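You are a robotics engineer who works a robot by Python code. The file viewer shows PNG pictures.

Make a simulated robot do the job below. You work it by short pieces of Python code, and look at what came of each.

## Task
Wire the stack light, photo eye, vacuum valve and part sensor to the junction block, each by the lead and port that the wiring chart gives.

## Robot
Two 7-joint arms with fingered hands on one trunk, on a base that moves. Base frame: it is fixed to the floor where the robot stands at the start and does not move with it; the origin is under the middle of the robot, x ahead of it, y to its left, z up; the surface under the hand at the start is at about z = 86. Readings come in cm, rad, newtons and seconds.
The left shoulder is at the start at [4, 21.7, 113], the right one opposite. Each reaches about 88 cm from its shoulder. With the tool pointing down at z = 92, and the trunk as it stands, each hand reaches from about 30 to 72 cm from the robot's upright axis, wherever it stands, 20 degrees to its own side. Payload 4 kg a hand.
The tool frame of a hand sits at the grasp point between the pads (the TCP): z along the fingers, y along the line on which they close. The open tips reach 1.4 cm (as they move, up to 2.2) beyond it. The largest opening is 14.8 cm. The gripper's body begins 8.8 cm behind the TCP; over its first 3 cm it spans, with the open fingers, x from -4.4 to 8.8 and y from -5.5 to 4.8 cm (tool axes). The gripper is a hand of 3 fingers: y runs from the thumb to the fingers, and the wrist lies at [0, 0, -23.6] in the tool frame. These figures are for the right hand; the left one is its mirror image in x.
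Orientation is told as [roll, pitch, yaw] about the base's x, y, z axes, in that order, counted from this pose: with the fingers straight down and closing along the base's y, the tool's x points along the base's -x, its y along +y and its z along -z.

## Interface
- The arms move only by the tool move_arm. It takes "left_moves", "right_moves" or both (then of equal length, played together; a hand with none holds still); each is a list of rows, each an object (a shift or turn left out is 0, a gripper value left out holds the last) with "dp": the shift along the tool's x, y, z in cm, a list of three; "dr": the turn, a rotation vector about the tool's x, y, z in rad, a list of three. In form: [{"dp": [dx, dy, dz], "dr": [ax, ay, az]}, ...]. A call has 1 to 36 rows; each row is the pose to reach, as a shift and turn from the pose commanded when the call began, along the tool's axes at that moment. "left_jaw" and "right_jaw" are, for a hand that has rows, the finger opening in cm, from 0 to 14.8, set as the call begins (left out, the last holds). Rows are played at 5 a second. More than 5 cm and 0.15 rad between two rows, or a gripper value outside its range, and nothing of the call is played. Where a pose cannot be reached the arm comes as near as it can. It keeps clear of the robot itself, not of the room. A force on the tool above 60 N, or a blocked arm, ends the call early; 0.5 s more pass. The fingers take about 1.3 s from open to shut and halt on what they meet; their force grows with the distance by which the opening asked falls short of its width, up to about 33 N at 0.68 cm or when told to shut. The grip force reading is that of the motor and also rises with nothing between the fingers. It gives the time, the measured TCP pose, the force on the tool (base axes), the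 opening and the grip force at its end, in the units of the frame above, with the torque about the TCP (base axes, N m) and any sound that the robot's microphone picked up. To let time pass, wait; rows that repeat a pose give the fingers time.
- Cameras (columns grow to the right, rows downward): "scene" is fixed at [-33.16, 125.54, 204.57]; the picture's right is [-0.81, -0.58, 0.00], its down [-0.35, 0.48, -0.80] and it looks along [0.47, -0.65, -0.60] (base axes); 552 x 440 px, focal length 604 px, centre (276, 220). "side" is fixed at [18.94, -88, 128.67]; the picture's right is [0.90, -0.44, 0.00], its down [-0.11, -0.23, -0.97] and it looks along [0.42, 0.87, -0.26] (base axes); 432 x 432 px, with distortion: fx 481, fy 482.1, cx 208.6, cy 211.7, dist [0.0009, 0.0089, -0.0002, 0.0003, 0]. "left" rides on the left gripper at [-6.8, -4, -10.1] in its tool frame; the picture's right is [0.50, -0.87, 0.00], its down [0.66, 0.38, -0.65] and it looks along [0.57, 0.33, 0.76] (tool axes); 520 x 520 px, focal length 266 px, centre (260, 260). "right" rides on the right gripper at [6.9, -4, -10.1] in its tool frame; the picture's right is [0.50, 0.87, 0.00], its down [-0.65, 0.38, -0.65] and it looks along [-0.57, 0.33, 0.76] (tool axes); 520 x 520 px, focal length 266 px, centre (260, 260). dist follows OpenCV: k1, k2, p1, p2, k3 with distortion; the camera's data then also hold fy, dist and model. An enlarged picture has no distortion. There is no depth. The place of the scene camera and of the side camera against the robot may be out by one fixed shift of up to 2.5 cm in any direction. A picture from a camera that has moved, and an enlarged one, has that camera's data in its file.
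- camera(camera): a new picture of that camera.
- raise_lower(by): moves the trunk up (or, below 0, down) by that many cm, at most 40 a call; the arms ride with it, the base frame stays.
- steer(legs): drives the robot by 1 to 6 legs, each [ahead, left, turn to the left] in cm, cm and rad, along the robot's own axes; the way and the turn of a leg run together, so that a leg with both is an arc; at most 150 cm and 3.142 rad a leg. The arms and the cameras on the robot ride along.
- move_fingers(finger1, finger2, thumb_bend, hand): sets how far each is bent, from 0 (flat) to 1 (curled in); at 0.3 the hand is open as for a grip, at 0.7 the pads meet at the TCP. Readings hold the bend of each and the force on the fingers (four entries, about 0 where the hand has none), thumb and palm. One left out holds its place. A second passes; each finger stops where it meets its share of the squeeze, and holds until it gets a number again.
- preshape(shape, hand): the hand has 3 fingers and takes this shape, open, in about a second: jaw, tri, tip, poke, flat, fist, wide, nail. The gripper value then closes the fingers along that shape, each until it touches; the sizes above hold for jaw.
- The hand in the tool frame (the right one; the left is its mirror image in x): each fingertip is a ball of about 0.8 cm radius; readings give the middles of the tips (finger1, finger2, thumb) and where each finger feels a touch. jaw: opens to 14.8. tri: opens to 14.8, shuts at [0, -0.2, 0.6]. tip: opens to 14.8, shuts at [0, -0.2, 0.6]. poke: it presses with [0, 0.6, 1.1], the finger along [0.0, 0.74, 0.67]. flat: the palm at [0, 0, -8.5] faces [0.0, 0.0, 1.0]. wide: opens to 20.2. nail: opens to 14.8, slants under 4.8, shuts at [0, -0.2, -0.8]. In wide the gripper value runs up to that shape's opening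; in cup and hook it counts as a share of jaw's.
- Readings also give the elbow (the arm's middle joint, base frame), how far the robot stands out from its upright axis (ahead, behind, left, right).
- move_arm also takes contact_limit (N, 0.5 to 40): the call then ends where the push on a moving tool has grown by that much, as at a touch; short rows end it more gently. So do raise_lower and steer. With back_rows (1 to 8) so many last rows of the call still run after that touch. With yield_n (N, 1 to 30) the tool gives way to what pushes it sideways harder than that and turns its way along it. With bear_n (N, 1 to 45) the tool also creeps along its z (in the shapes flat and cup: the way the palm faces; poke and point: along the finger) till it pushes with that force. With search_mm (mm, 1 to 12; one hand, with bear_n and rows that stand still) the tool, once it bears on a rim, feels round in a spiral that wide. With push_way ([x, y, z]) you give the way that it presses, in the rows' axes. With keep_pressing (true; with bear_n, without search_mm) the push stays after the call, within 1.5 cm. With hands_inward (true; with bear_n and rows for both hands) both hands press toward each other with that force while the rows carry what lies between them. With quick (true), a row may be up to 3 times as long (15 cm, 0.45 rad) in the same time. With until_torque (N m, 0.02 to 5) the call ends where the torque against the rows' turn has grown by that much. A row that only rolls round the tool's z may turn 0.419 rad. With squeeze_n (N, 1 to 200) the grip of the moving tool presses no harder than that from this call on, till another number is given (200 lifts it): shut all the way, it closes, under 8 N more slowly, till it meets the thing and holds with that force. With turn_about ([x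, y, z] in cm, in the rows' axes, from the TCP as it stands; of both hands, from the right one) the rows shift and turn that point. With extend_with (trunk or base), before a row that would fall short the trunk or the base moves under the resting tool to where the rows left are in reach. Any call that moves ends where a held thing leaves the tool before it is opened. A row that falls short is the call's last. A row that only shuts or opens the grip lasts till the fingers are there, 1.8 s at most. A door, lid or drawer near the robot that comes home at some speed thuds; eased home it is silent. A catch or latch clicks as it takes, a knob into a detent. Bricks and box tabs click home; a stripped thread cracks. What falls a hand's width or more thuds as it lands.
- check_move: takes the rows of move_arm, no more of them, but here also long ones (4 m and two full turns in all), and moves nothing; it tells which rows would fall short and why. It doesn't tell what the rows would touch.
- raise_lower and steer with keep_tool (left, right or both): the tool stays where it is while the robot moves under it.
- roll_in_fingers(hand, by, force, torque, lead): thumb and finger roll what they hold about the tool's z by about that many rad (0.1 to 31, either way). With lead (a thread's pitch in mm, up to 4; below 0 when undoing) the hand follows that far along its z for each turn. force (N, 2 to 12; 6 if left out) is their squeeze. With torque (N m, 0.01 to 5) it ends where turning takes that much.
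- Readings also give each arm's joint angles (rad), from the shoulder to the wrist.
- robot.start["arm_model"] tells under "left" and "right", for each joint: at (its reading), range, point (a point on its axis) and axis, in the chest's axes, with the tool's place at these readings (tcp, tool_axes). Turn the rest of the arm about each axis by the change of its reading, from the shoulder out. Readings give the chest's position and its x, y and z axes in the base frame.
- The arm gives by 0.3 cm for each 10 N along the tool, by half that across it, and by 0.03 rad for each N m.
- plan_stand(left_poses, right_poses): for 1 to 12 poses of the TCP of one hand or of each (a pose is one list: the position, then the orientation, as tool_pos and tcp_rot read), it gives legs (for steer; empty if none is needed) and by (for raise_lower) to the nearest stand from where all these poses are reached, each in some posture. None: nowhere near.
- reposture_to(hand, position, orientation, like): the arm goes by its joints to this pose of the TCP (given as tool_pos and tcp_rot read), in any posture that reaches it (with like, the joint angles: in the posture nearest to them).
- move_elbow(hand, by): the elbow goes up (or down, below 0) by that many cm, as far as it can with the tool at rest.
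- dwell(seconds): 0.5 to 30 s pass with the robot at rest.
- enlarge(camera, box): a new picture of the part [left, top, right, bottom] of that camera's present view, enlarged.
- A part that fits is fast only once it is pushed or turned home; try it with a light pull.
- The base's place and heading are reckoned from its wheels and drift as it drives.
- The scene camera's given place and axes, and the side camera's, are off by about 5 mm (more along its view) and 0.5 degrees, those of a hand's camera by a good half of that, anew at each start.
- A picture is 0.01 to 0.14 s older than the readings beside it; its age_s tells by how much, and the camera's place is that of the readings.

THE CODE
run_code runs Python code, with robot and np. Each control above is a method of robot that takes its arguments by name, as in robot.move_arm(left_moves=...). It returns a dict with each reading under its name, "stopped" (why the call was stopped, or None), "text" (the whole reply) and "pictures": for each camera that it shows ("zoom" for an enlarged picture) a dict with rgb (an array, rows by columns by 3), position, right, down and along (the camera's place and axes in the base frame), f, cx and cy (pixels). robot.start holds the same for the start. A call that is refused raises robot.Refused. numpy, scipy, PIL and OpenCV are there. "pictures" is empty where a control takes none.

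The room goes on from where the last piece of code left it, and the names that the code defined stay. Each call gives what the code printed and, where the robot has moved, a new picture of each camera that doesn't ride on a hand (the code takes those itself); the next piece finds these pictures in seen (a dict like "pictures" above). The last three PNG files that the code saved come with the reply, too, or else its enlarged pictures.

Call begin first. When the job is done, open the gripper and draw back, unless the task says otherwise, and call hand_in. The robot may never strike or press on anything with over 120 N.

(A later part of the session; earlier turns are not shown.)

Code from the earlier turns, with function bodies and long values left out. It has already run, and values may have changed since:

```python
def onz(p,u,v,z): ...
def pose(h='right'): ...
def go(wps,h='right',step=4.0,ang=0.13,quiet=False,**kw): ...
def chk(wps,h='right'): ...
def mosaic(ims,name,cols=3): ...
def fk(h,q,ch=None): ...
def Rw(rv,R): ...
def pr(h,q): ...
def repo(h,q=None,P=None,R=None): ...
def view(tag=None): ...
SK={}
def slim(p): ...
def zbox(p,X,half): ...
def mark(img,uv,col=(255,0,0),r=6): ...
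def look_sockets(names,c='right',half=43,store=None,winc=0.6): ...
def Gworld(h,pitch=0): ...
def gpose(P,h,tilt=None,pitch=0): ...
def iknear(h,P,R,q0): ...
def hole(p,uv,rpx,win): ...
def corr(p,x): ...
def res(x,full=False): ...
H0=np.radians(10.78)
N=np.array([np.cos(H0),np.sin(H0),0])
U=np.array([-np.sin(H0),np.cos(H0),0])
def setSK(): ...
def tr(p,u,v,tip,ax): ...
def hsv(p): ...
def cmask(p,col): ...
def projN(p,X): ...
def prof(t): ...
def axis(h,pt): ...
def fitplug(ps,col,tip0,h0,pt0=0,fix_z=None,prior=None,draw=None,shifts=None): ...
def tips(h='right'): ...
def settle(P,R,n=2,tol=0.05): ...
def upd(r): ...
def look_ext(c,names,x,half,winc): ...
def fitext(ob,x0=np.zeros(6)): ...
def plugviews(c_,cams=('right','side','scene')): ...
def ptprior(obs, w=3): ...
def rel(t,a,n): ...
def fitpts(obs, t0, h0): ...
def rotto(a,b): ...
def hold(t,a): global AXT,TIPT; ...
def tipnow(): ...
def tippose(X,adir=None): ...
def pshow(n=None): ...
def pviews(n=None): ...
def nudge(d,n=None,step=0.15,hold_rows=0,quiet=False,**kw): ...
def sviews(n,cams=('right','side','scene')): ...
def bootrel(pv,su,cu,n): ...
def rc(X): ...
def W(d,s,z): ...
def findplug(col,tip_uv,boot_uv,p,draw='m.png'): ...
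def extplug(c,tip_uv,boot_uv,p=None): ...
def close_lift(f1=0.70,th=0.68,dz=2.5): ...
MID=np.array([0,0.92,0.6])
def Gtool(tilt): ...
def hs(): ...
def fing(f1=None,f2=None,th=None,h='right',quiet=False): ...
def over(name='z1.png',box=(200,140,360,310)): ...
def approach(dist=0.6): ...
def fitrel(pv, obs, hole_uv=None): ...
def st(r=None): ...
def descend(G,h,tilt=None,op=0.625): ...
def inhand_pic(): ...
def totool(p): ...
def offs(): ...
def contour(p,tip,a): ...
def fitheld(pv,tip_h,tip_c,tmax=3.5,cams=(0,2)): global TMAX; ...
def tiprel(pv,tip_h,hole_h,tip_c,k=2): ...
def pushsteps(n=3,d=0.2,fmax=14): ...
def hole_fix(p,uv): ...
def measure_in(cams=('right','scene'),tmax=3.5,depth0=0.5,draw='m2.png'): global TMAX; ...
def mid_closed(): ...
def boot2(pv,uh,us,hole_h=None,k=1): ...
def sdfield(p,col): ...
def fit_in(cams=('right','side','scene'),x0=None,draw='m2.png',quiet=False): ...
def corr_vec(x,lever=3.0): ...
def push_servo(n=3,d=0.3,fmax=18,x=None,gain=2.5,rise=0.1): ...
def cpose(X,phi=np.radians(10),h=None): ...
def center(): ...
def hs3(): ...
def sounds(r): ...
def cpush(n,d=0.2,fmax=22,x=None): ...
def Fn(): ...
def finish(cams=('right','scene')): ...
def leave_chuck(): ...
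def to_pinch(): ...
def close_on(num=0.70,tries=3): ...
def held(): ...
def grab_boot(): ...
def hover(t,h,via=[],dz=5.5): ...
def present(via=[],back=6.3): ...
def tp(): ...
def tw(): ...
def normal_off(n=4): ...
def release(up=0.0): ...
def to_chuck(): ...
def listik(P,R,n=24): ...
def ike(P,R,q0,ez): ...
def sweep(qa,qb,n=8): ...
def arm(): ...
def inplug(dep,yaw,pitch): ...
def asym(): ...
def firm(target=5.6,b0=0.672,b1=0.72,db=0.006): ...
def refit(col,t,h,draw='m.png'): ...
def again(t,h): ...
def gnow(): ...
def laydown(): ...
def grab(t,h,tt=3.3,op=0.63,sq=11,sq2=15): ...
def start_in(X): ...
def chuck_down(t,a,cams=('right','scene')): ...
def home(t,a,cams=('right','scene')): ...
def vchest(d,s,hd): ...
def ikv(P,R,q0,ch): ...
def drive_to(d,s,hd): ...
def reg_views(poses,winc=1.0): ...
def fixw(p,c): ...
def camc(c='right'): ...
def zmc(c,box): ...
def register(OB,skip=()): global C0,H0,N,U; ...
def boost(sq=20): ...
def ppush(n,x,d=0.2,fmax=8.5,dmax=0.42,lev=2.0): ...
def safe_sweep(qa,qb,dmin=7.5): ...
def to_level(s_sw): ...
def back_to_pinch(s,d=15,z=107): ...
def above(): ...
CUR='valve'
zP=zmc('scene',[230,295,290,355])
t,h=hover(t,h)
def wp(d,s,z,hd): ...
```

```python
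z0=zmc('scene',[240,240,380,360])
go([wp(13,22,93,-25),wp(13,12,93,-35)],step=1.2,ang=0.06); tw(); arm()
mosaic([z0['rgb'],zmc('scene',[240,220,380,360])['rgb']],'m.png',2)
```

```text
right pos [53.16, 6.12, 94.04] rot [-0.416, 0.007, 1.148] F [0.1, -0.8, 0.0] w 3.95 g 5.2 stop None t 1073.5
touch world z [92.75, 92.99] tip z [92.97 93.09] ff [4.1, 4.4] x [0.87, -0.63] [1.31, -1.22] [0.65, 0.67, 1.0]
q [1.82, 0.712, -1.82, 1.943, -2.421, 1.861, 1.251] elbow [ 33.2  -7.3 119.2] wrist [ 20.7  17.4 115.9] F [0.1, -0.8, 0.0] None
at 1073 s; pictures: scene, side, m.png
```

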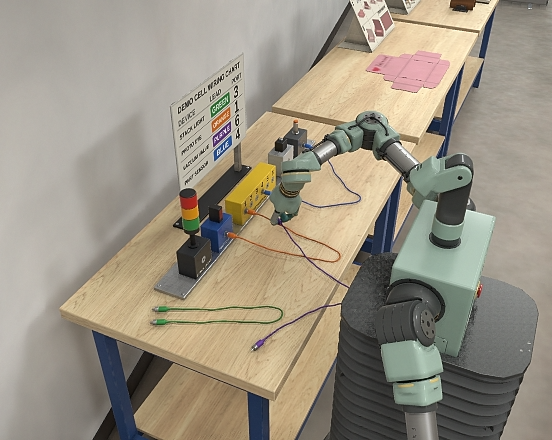

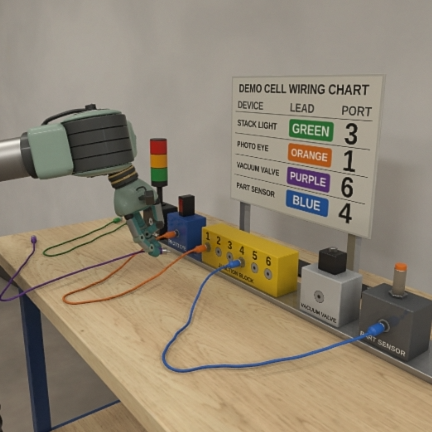

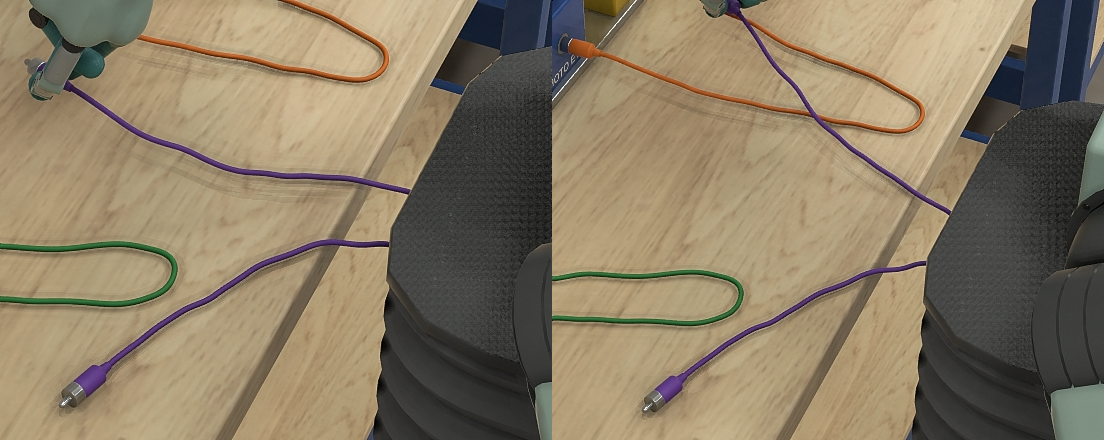

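```python
go([wp(14.5,2,93,-42),wp(16,-8,92.5,-48)],step=1.0,ang=0.06); tw(); arm()
mosaic([zmc('scene',[240,200,380,360])['rgb'],zmc('side',[0,200,200,360])['rgb']],'m.png',2)
```

```text
right pos [53.51, -14.48, 93.25] rot [-0.426, 0.0, 0.914] F [-0.1, -0.4, -0.2] w 3.93 g 4.4 stop None t 1079.1
touch world z [92.03, 92.23] tip z [92.17 92.31] ff [4.2, 4.5] x [0.78, -0.6] [1.31, -1.22] [0.65, 0.67, 1.0]
q [1.855, 1.147, -1.876, 1.909, -2.473, 1.813, 1.049] elbow [ 44.8 -17.8 116.8] wrist [ 22.7  -1.2 115.1] F [-0.1, -0.4, -0.2] None
at 1079 s; pictures: scene, side, m.png
```

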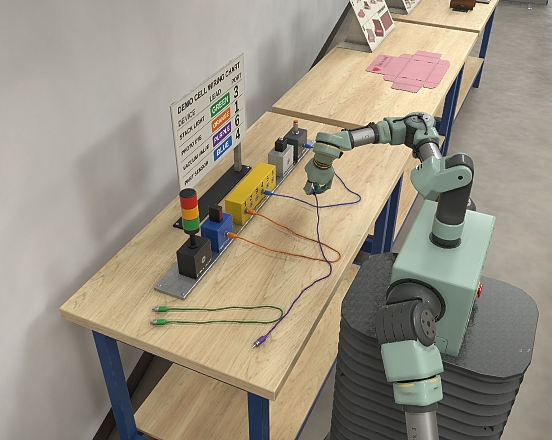

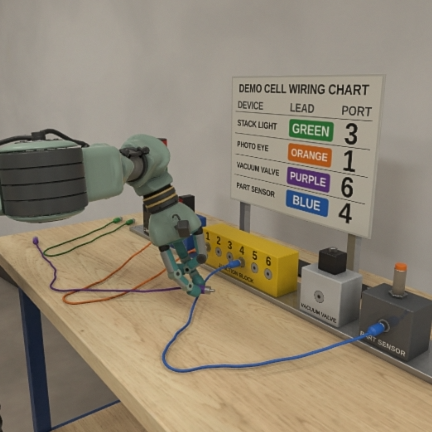

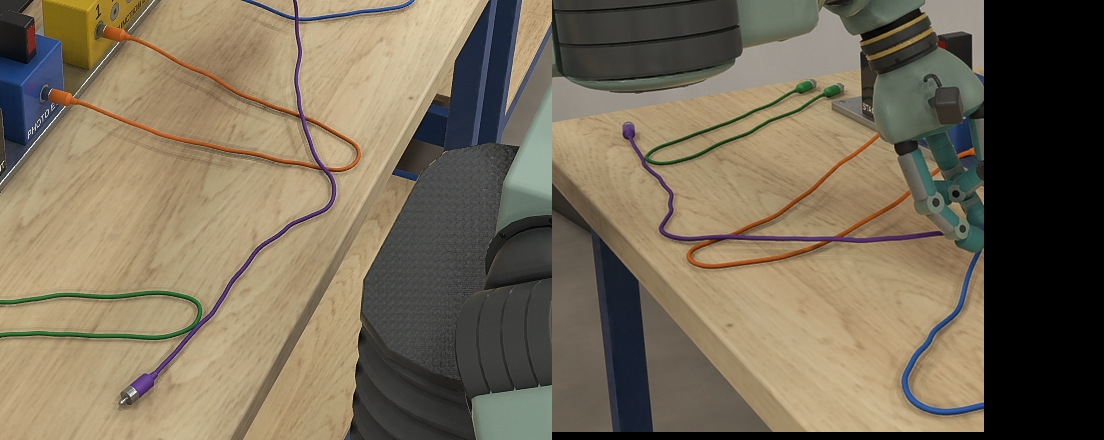

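```python
r=chk([wp(15,-18,92,-45),wp(13,-27,91.8,-35),wp(9,-25,91.8,-10),gpose(SK[CUR]-N*6.3+[0,0,0.35],H0),gpose(SK[CUR]-N*2+[0,0,0.35],H0)])
assert 'fall short' not in r['text']
go([wp(15,-18,92,-45),wp(13,-27,91.8,-35)],step=1.0,ang=0.06); tw(); arm()
if held(): pv=present([wp(9,-25,91.8,-10)]); normal_off(2); print(asym()); arm()
```

```text
every row is in reach
right fingertips at the last pose, as now bent (base frame): [[70.5, -27.5, 91.7], [70.2, -25.0, 91.8], [66.3, -27.0, 95.2]]
right pos [60.22, -32.64, 92.71] rot [-0.413, -0.001, 1.143] F [0.7, -0.3, -1.0] w 3.93 g 4.1 stop None t 1083.9
touch world z [91.44, 91.66] tip z [91.63 91.77] ff [4.2, 4.3] x [0.63, -0.7] [1.31, -1.22] [0.65, 0.67, 1.0]
q [1.789, 1.258, -1.833, 1.285, -2.154, 1.429, 0.269] elbow [ 48.2 -19.7 115. ] wrist [ 20.7 -22.2 114.5] F [0.7, -0.3, -1.0] None
right pos [66.12, -26.81, 92.65] rot [-0.421, -0.004, 1.759] F [-0.6, 0.5, 0.0] w 3.9 g 4.5 stop None t 1085.8
bend [0.66, 0.67, 1.0] tips [[1.31, 0.63, 0.9], [-1.22, 0.47, 0.82]] ff [4.2, 4.3] 0.0 touch [[0.75, 0.6, 1.04], [-0.68, 0.5, 0.96], None] F [-0.33, -0.19, -0.3] z [91.58 91.72]
touch below tip [0.13 0.2 ] ff [4.2, 4.2] [[1.31, 0.63, 0.9], [-1.22, 0.47, 0.82]]
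(np.float64(0.09000000000000008), np.float64(0.16000000000000003), np.float64(0.08000000000000007))
q [1.695, 1.096, -1.745, 0.983, -1.805, 1.33, -0.506] elbow [ 43.1 -16.6 114.4] wrist [ 15.9 -23.2 114.5] F [0.4, 0.2, 0.0] None
at 1087 s; pictures: scene, side, m.png
```

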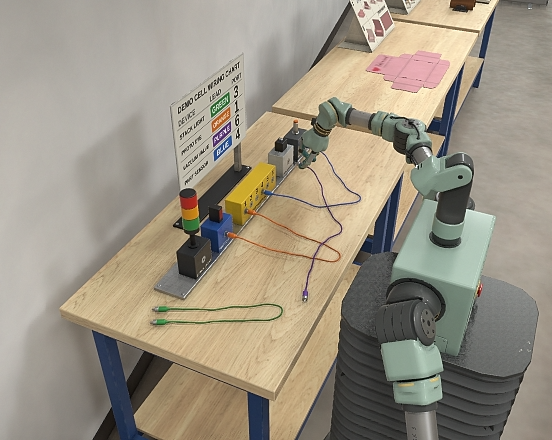

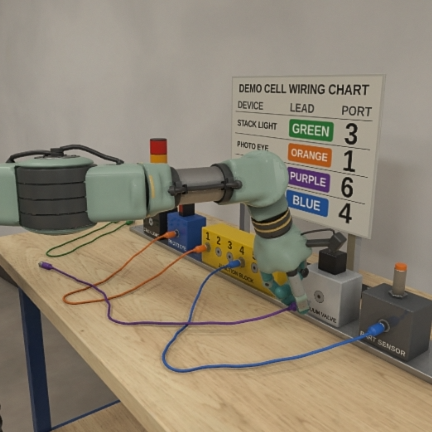

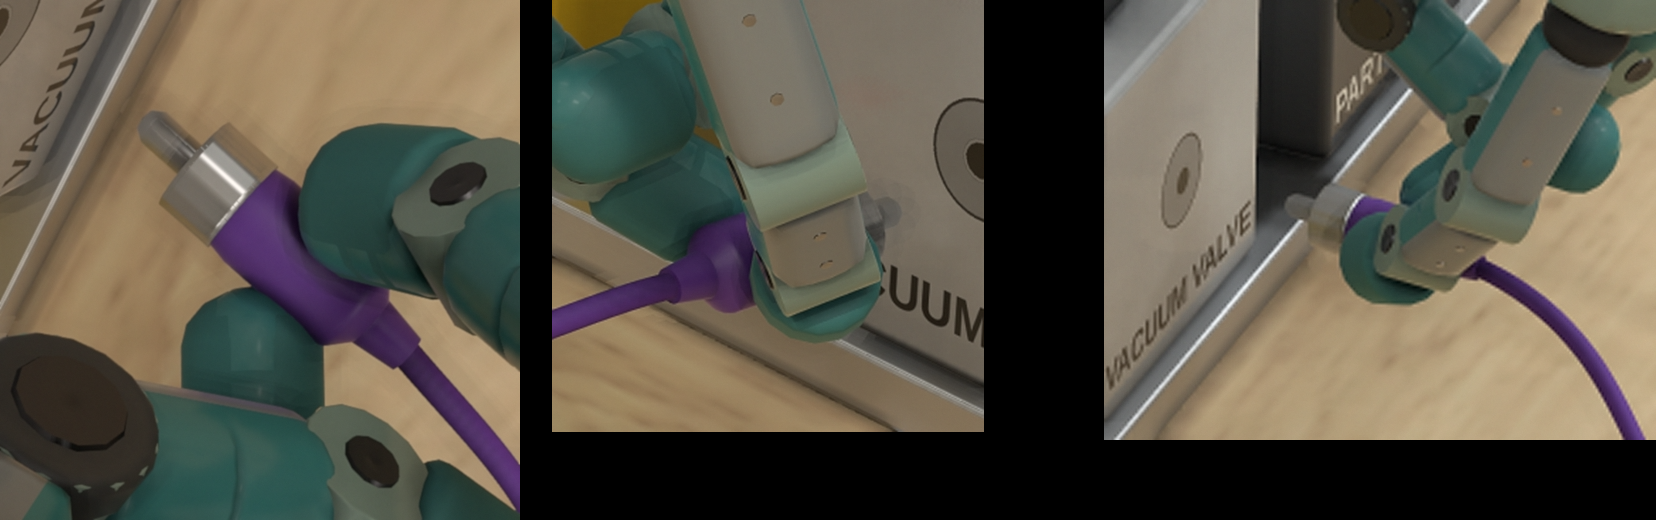

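```python
P,R=pose()
t,a=fitpts([(pv[0],0,144,117),(pv[0],4.95,408,355),(pv[1],0,346,210),(pv[1],4.95,119,285),(pv[2],0,181,203),(pv[2],4.95,376,270)],P+R@MID+N*3,H0)
rel(t,a,CUR); hold(t,a); pv=approach(0.6)
```

```text
res [-0.08 -0.04 -0.08 -0.06 -0.04  0.02 -0.05  0.03  0.09  0.02  0.04 -0.04]
tip rel valve: ahead -2.49 left -0.29 up -0.12 | yaw err -5.6 pitch 1.6
in hand [ 0.41 -2.39  2.52] [ 0.1  -0.92  0.38]
tip rel valve: ahead -0.55 left 0.04 up -0.05 | yaw err 0.1 pitch -0.0
bend [0.66, 0.67, 1.0] tips [[1.14, 0.61, 0.79], [-1.22, 0.47, 0.82]] ff [3.9, 3.6] 0.0 touch [[0.66, 0.65, 1.07], [-0.68, 0.6, 1.08], None] F [0.09, 0.54, 0.03] z [91.85 91.89]
at 1090 s; pictures: scene, side, m.png
```

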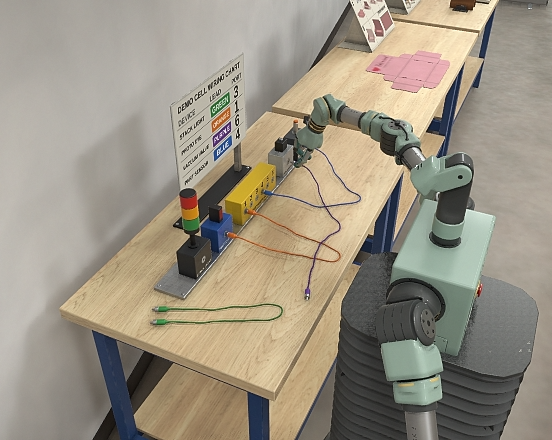

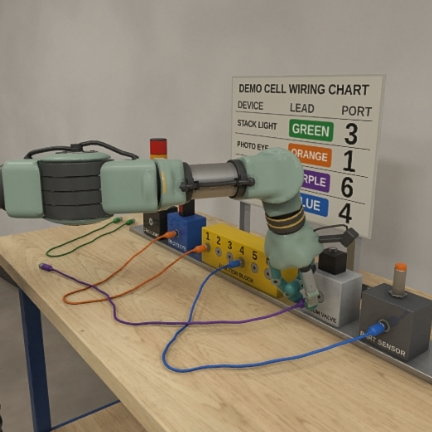

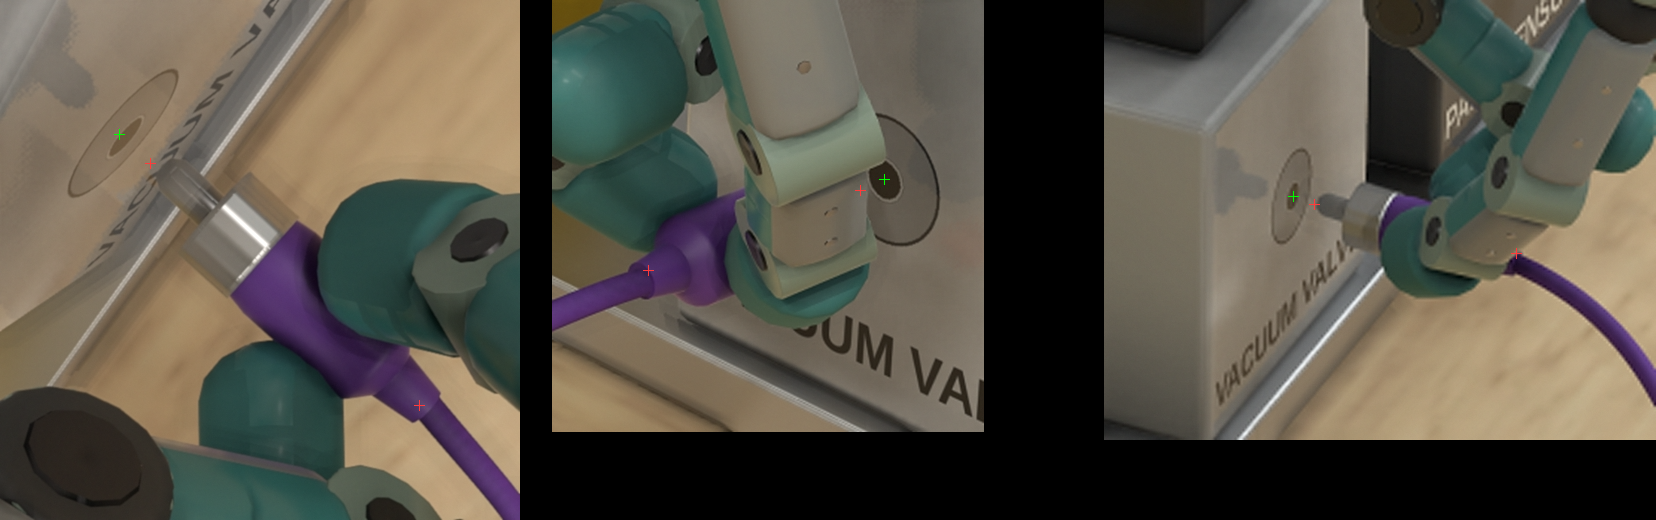

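```python
X=tiprel(pv,(162,165),(124,136),(212,202))
x,_=start_in(X)
```

```text
tip ahead -0.59 left -0.03 up -0.02 [0.04 0.04]
in hand [ 0.48 -2.35  2.48] [ 0.1  -0.92  0.38]
tip -0.24 -0.12 0.01 | F n,u,z 0.1 0.9 -0.4 | fing [3.3, 3.7] [[1.01, 0.62, 0.77], [-1.01, 0.32, 0.67]] |  []
tip -0.06 -0.17 0.15 | F n,u,z -0.0 0.2 -0.5 | fing [3.4, 3.7] [[1.01, 0.62, 0.77], [-1.01, 0.32, 0.67]] |  []
tip 0.16 -0.18 0.03 | F n,u,z -2.3 0.5 0.1 | fing [3.7, 4.1] [[1.05, 0.68, 0.88], [-1.04, 0.33, 0.65]] |  []
touch world z [91.26, 91.08] tip z [91.79 92.15] ff [3.7, 4.1] x [0.59, -0.78] [1.05, -1.04] [0.67, 0.67, 1.0]
IN depth -0.08 yaw -2.0 pitch 8.0  (cam shift -0.15 0.02, inliers 38/141)
at 1093 s; pictures: scene, side, m.png, m2.png
```

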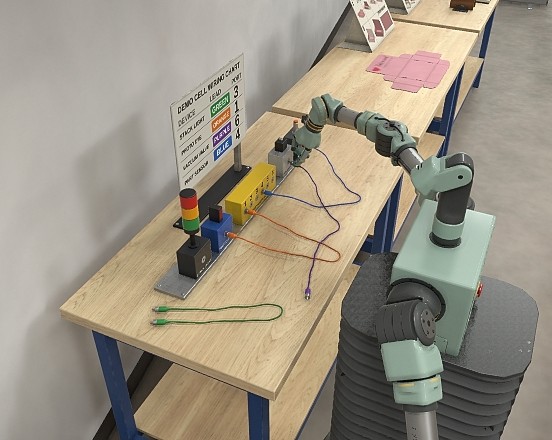

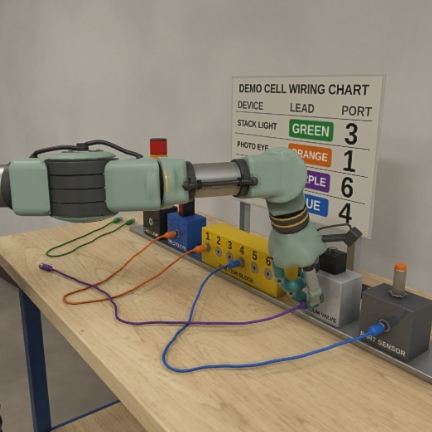

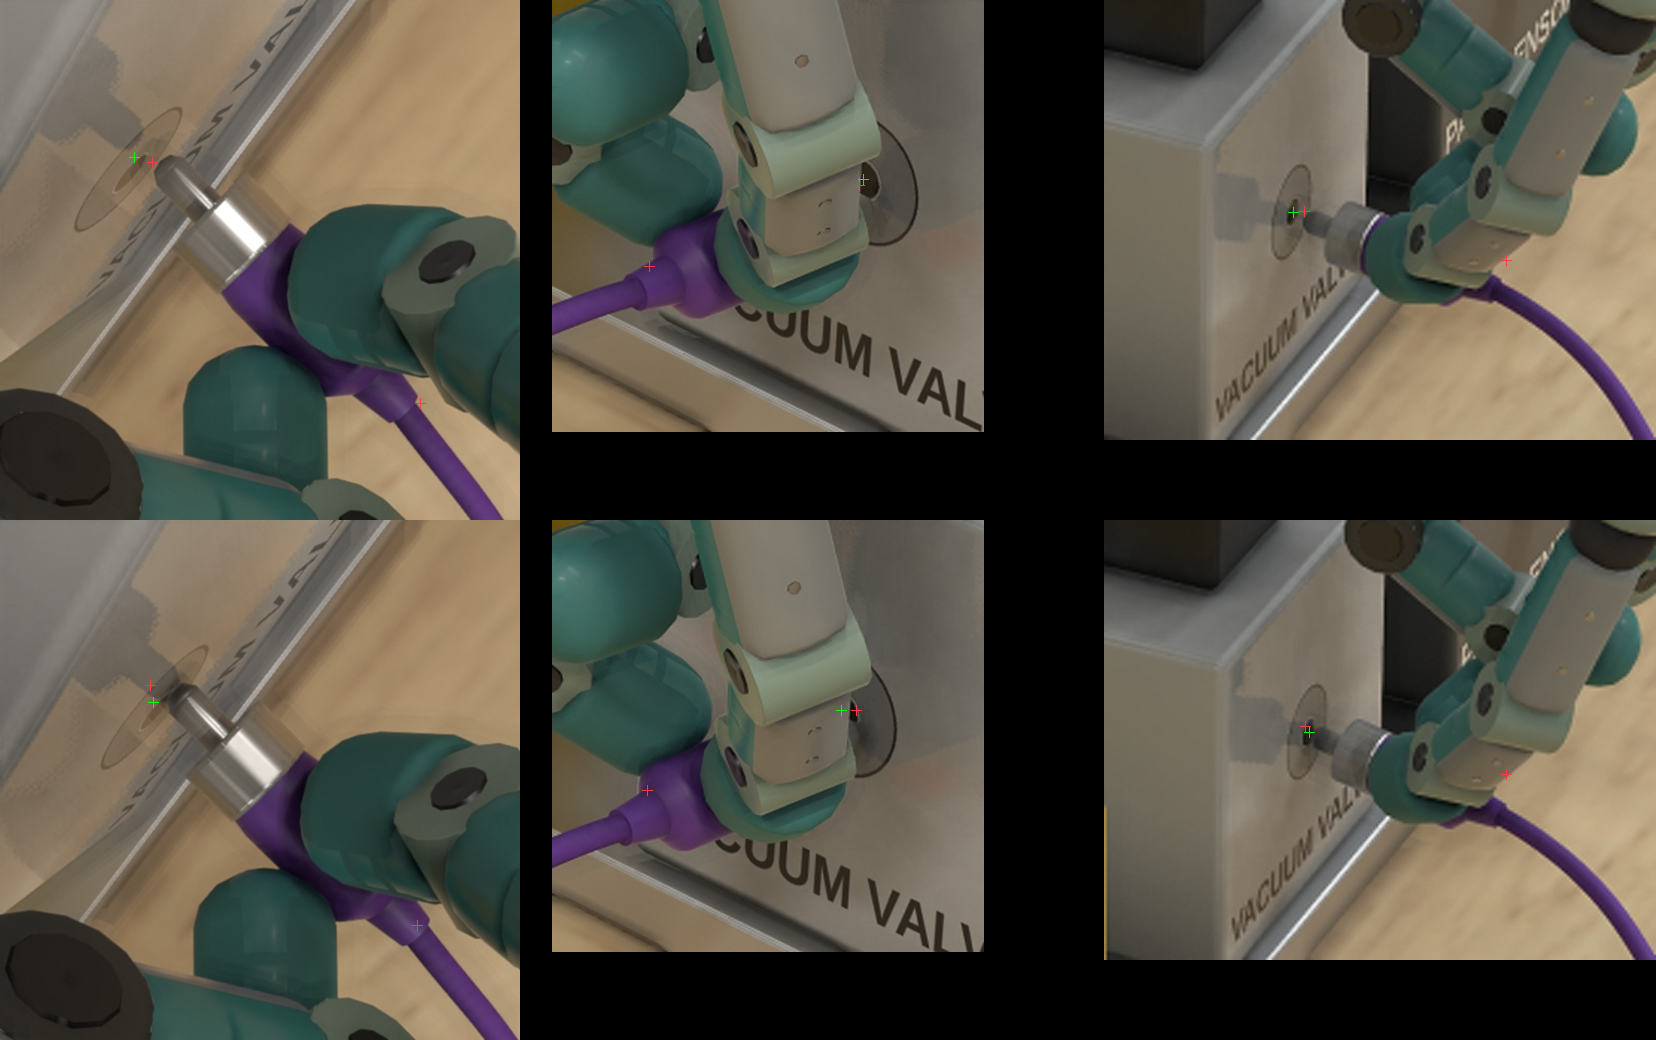

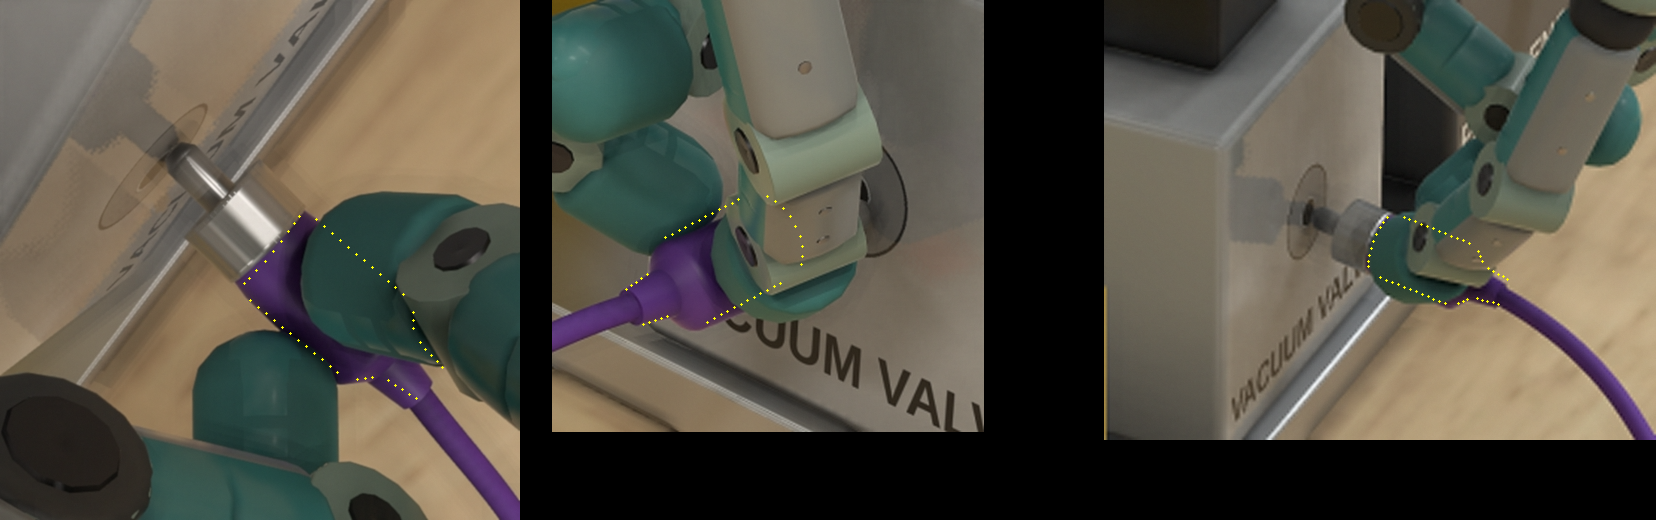

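```python
P,R=pose(); g=gnow(); print(rc(g))
d0=-N*2.5+np.array([0,0,-1.0]); d1=-N*6+U*0.3+np.array([0,0,-3.2])
go([(P+d0,R),(P+d1,R)],step=1.2,quiet=True); tw()
if held(): laydown()
mosaic([v['rgb'] for v in plugviews(gnow()+N*1)],'m.png',3)
```

```text
[  3.61 -23.08  91.96]
touch world z [88.08, 87.93] tip z [88.72 88.95] ff [3.3, 3.6] x [0.61, -0.74] [0.96, -1.04] [0.67, 0.68, 1.0]
touch world z [87.03, 86.92] tip z [87.65 87.82] ff [3.5, 4.1] x [0.51, -0.69] [1.0, -1.04] [0.68, 0.68, 1.0]
no touch [0.0, 0.1]
at 1101 s; pictures: scene, side, m.png
```

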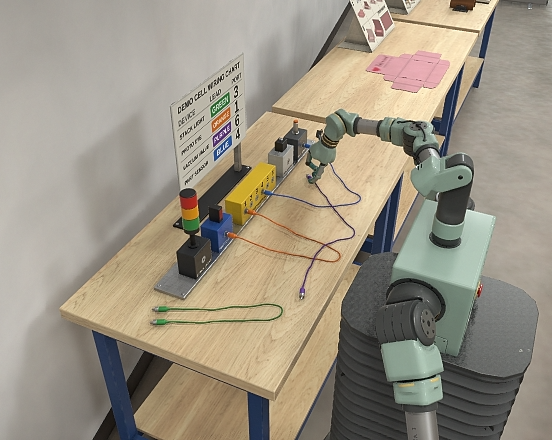

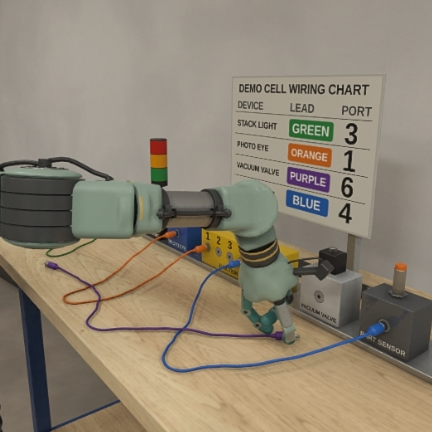

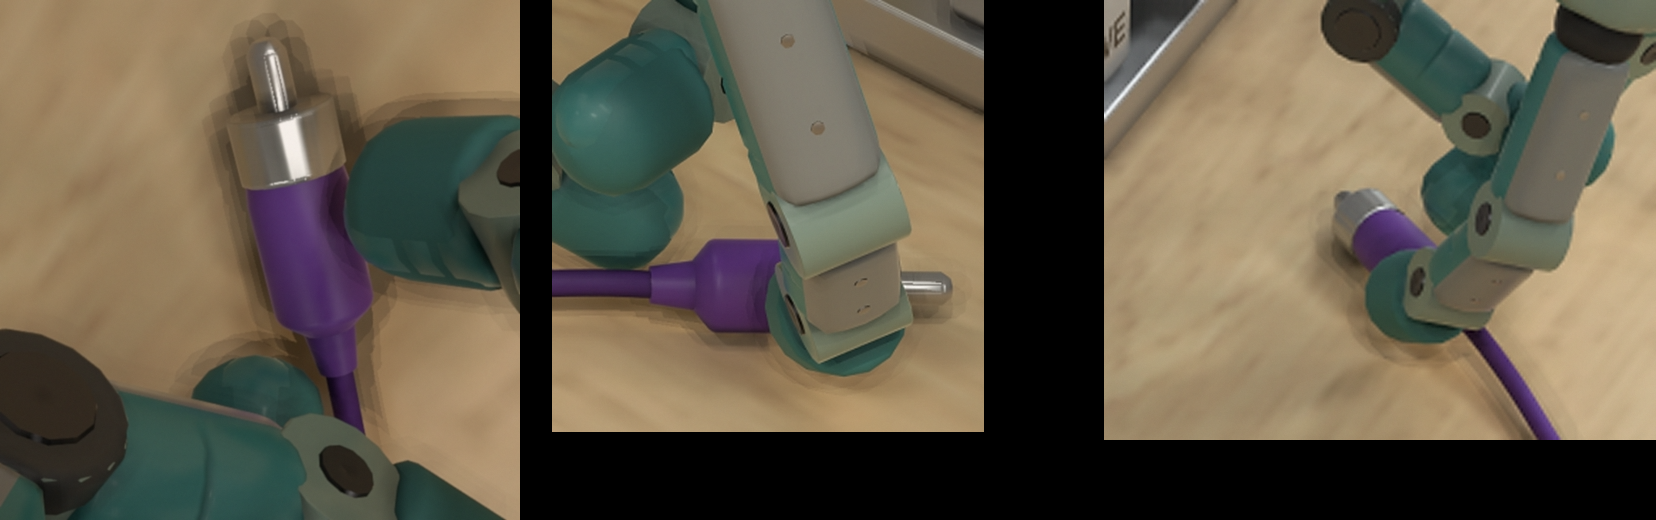

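```python
pv=plugviews(gnow()+N*1)
t0=onz(pv[0],262,42,86.7); b0=onz(pv[0],340,375,86.7); h=np.arctan2(*(t0-b0)[1::-1]); t=t0; print(rc(t),np.degrees(h-H0))
nudge([0,0,4],step=1.0,quiet=True); fing(0.52,0.52,quiet=True)
t,h=hover(t,h); print(grab(t,h,sq2=14))
```

```text
[  6.53 -24.69  86.7 ] -37.70413285784974
[1.817, 1.141, -1.888, 1.297, -2.183, 1.454, 0.445] [ 44.17 -17.92 116.1 ] None
fit tip [ 65.61 -28.9   86.7 ] head -27.6 pitch 0.0 med res 0.020 n [49]
score 0.026
[  6.58 -24.84  86.7 ] -27.648018695414464
touch world z [86.06, None] tip z [87.   87.14] ff [0.8, 0.3] x [1.33, None] [1.75, -1.79] [0.64, 0.63, 0.99]
lat 0.06661823226056895 along -3.228448922586348
touch world z [86.98, 86.83] tip z [86.99 87.03] ff [0.6, 0.8] x [0.63, -0.72] [1.43, -1.42] [0.65, 0.65, 1.0]
touch world z [86.59, 86.9] tip z [86.81 86.94] ff [2.1, 1.6] x [0.82, -0.72] [1.36, -1.44] [0.66, 0.66, 1.0]
touch world z [86.68, 86.98] tip z [87.05 86.99] ff [3.7, 2.9] x [0.76, -0.84] [1.3, -1.43] [0.66, 0.65, 1.0]
touch world z [87.78, 87.83] tip z [87.97 87.98] ff [1.9, 2.0] x [0.67, -0.76] [1.29, -1.43] [0.65, 0.65, 1.0]
touch below tip [0.23 0.24] ff [3.1, 2.8] [[1.22, 0.49, 0.79], [-1.46, 0.54, 0.92]]
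touch below tip [0.25 0.21] ff [6.7, 6.3] [[0.87, 0.59, 0.64], [-1.49, 0.47, 0.85]]
asym -0.62 0.12 -0.21
True
at 1125 s; pictures: scene, side, m2.png, m.png
```

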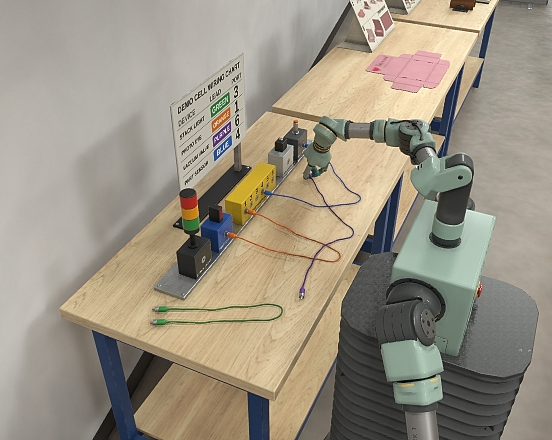

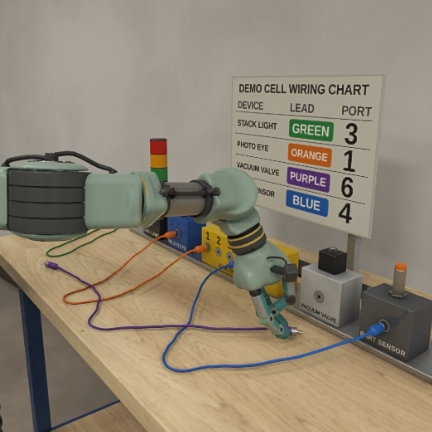

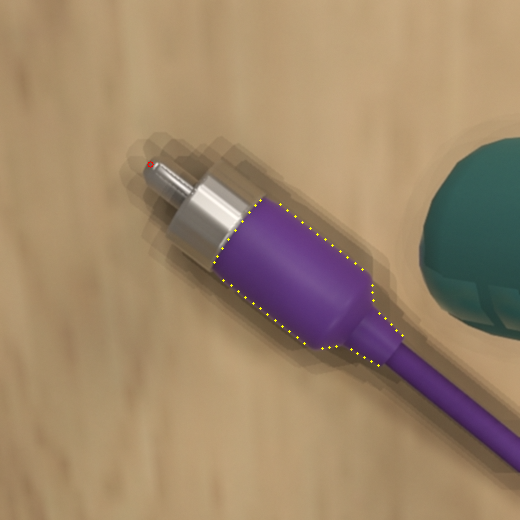

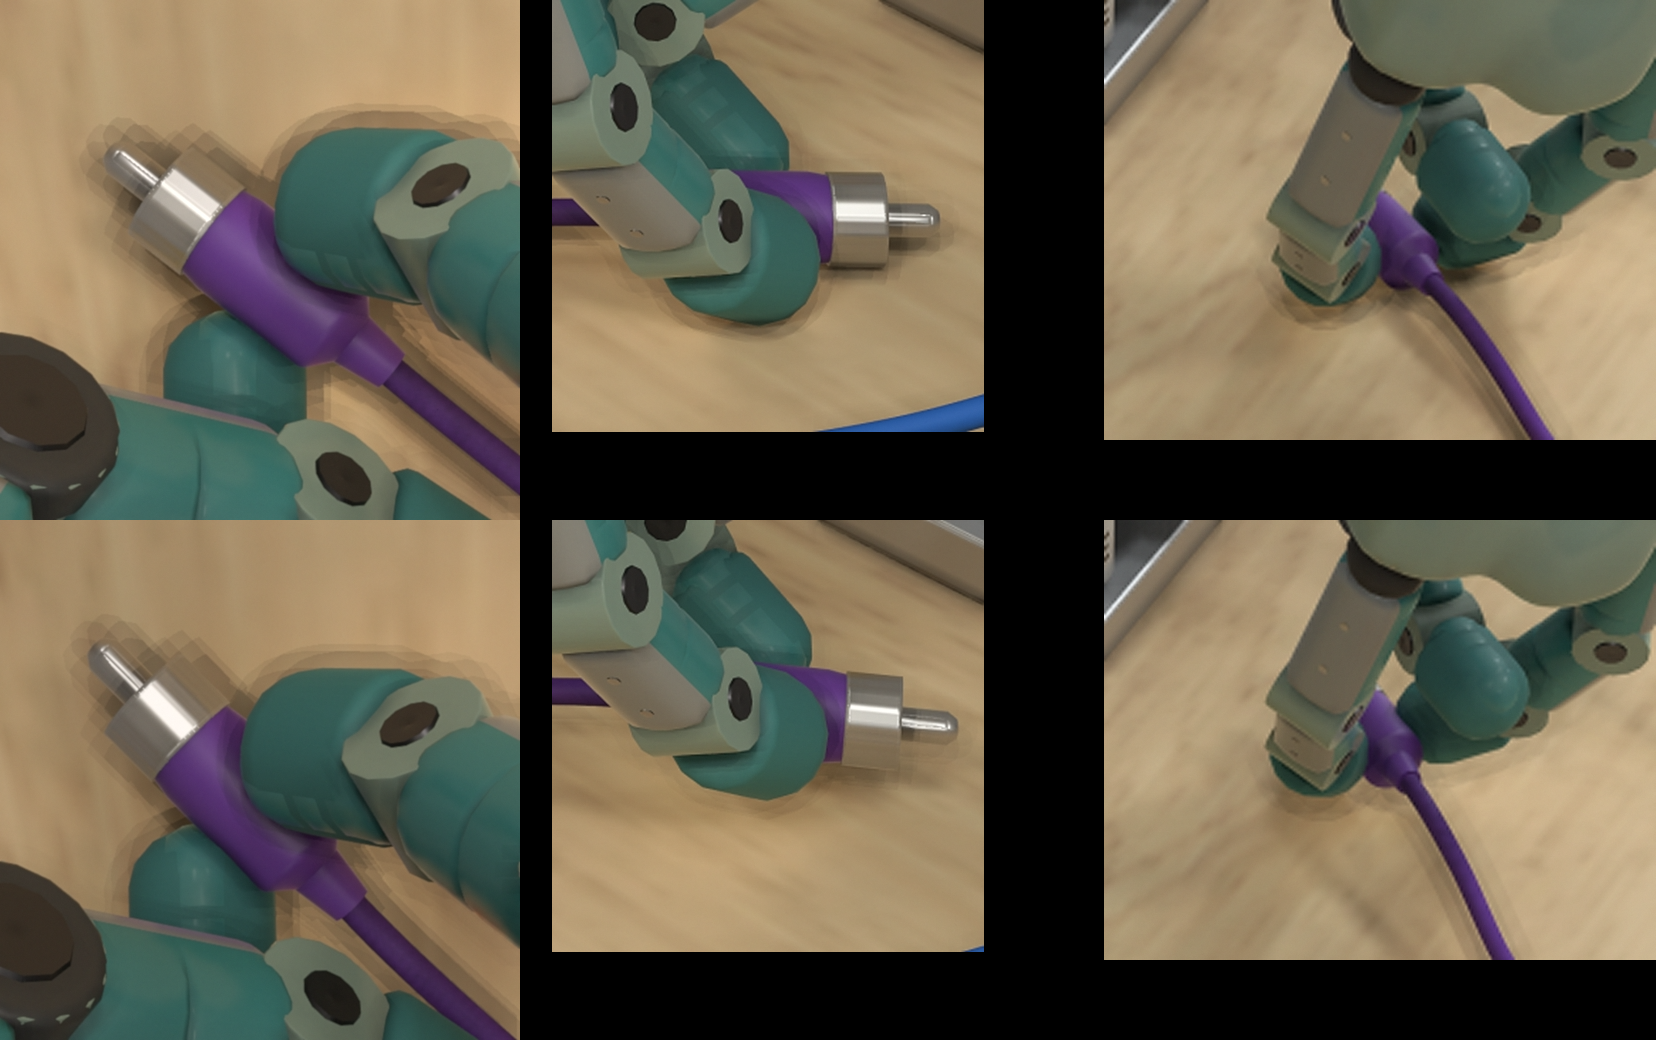

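```python
z_=gnow()[2]+0.3
go([wp(7,-27.5,z_,-35),wp(6.5,-24,z_,0)],step=0.8,ang=0.06,quiet=True); normal_off(2); A_=asym(); print(A_)
if held() and abs(A_[1])<0.35: pv=present(); normal_off(1); print(asym())
else: mosaic([v['rgb'] for v in plugviews(gnow()+N*1)],'m.png',3)
```

```text
touch below tip [0.21 0.25] ff [6.6, 6.1] [[0.87, 0.59, 0.64], [-1.45, 0.4, 0.86]]
(np.float64(-0.58), np.float64(0.18999999999999995), np.float64(-0.21999999999999997))
right pos [66.23, -26.96, 92.8] rot [-0.415, 0.005, 1.754] F [0.1, -0.3, 0.4] w 3.62 g 6.1 stop None t 1131.5
bend [0.68, 0.64, 1.0] tips [[0.87, 0.59, 0.64], [-1.62, 0.39, 0.9]] ff [6.6, 6.0] 0.0 touch [[0.42, 0.63, 0.87], [-1.05, 0.6, 0.99], None] F [0.28, -0.31, -0.33] z [91.99 91.82]
touch below tip [0.23 0.2 ] ff [6.6, 6.1] [[0.87, 0.59, 0.64], [-1.62, 0.39, 0.9]]
(np.float64(-0.7500000000000001), np.float64(0.19999999999999996), np.float64(-0.26))
at 1132 s; pictures: scene, side, m.png
```

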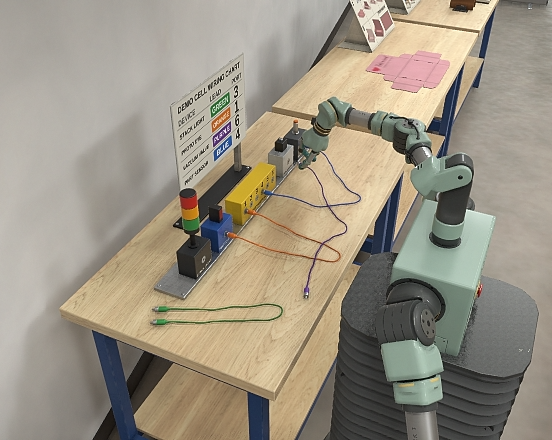

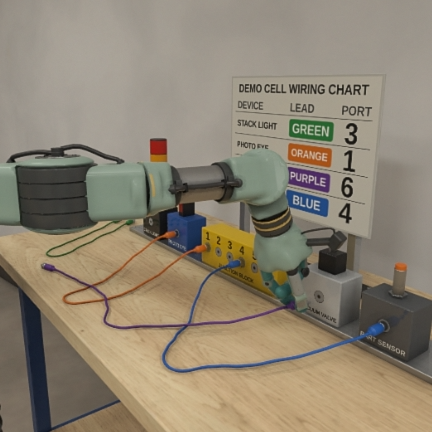

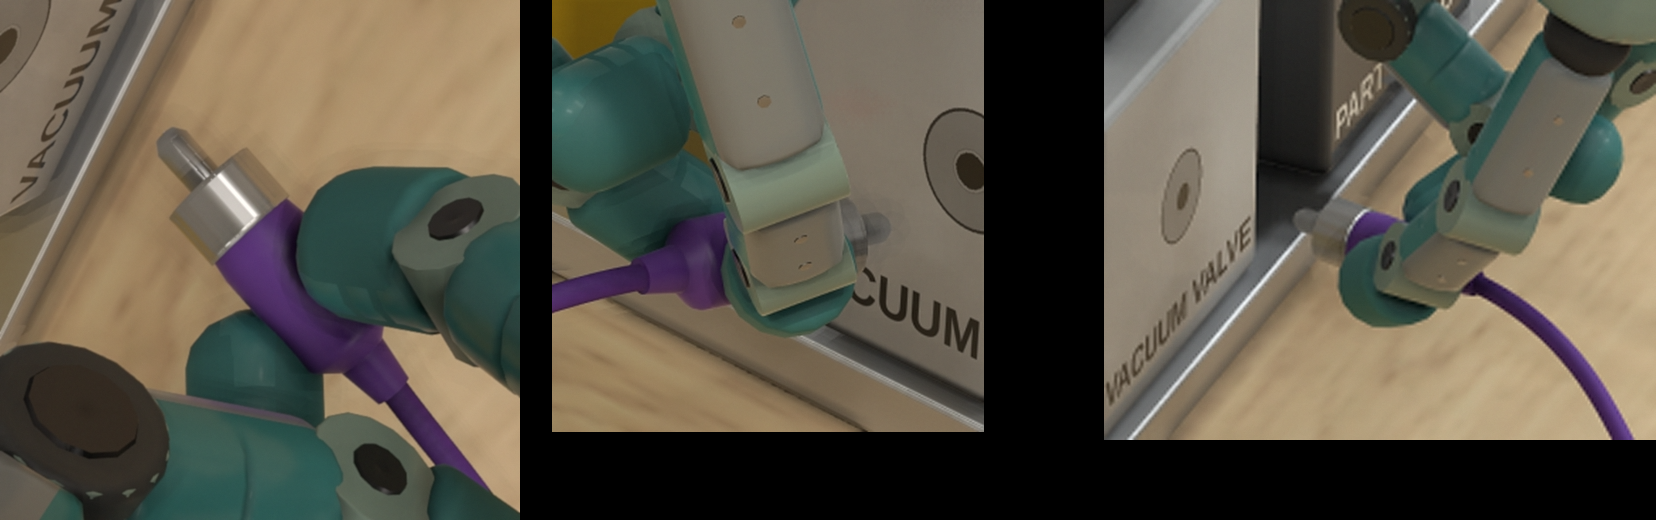

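```python
P,R=pose()
t,a=fitpts([(pv[0],0,165,133),(pv[0],4.95,397,391),(pv[1],0,335,225),(pv[1],4.95,88,276),(pv[2],0,189,217),(pv[2],4.95,375,285)],P+R@MID+N*3,H0)
rel(t,a,CUR); hold(t,a); pv=approach(0.55); arm()
```

```text
res [-0.11 -0.07 -0.08 -0.08 -0.07  0.01 -0.05  0.02  0.12  0.03  0.04 -0.04]
tip rel valve: ahead -2.68 left -0.40 up -0.10 | yaw err -11.2 pitch -1.0
in hand [ 0.36 -2.12  2.51] [ 0.19 -0.89  0.41]
tip rel valve: ahead -0.69 left -0.04 up 0.04 | yaw err 0.2 pitch -0.0
bend [0.68, 0.64, 1.0] tips [[0.89, 0.68, 0.67], [-1.62, 0.39, 0.9]] ff [6.6, 6.2] 0.1 touch [[0.31, 0.59, 0.91], [-0.97, 0.6, 1.01], None] F [-0.07, 0.14, -0.3] z [92.  91.9]
q [1.656, 0.986, -1.705, 0.709, -1.688, 1.398, -0.916] elbow [ 39.6 -14.4 114.4] wrist [ 13.9 -25.1 114.4] F [-0.6, 0.0, -0.3] None
at 1136 s; pictures: scene, side, m.png
```

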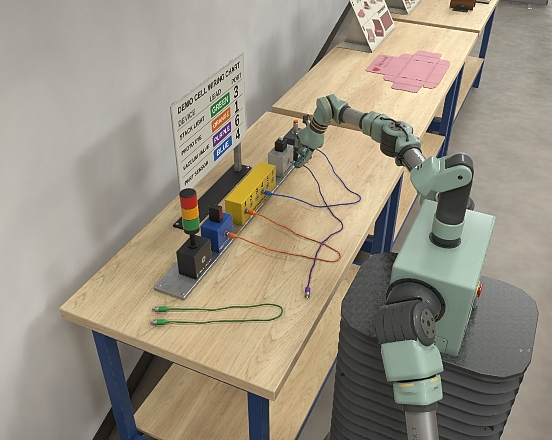

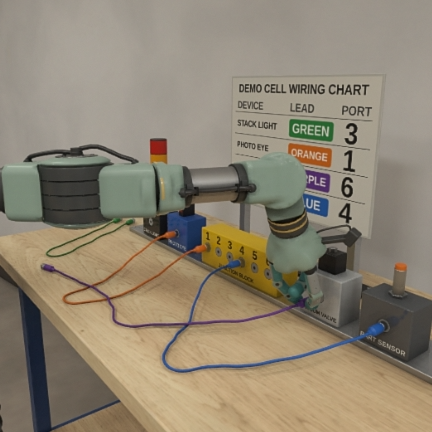

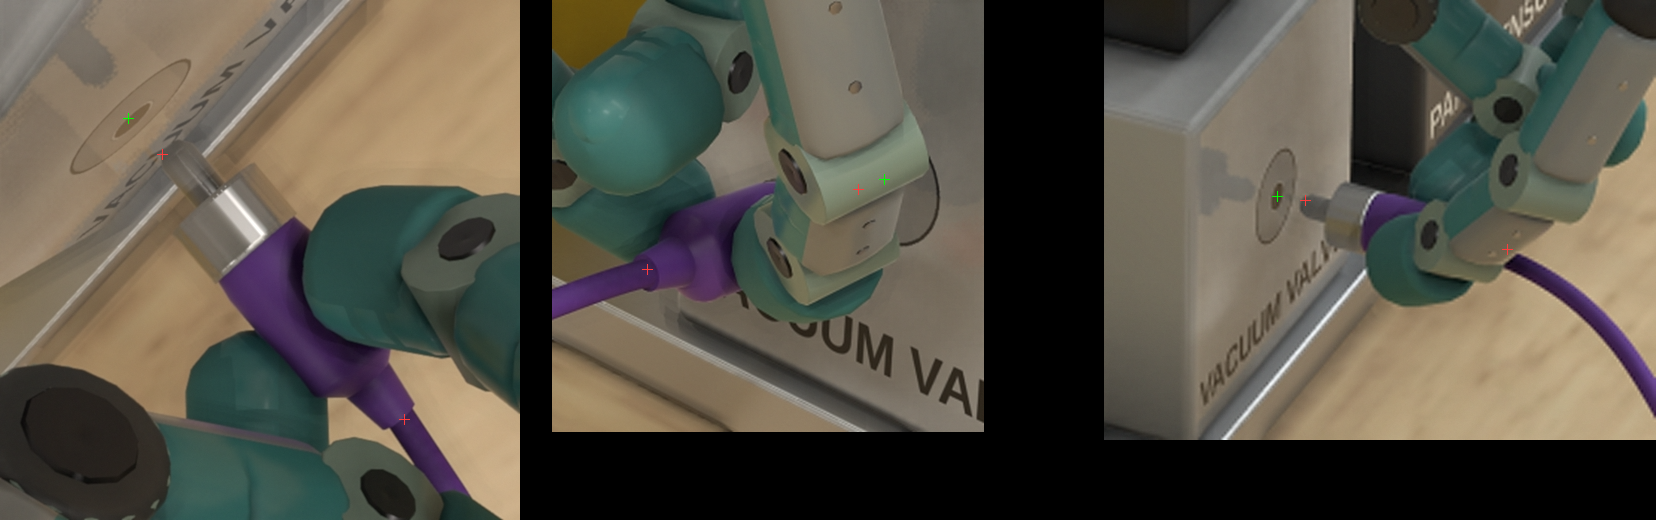

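```python
X=tiprel(pv,(169,144),(131,121),(196,204))
x,_=start_in(X)
```

```text
tip ahead -0.54 left -0.11 up -0.13 [0.03 0.03]
in hand [ 0.46 -2.16  2.72] [ 0.19 -0.89  0.41]
tip -0.11 -0.03 -0.16 | F n,u,z -0.1 -0.3 -0.8 | fing [6.5, 6.1] [[0.89, 0.68, 0.67], [-1.62, 0.39, 0.9]] |  []
tip 0.04 0.09 -0.10 | F n,u,z -0.1 0.2 -0.6 | fing [6.1, 6.1] [[0.89, 0.68, 0.67], [-1.62, 0.39, 0.9]] |  []
tip 0.31 -0.12 -0.09 | F n,u,z -2.4 0.8 0.0 | fing [6.2, 6.5] [[0.83, 0.77, 0.66], [-1.61, 0.48, 0.9]] |  []
touch world z [91.85, 91.71] tip z [92.01 91.9 ] ff [6.2, 6.5] x [0.34, -1.08] [0.83, -1.61] [0.68, 0.64, 1.0]
IN depth 0.09 yaw -2.2 pitch 1.0  (cam shift -0.02 -0.03, inliers 58/141)
at 1138 s; pictures: scene, side, m.png, m2.png
```

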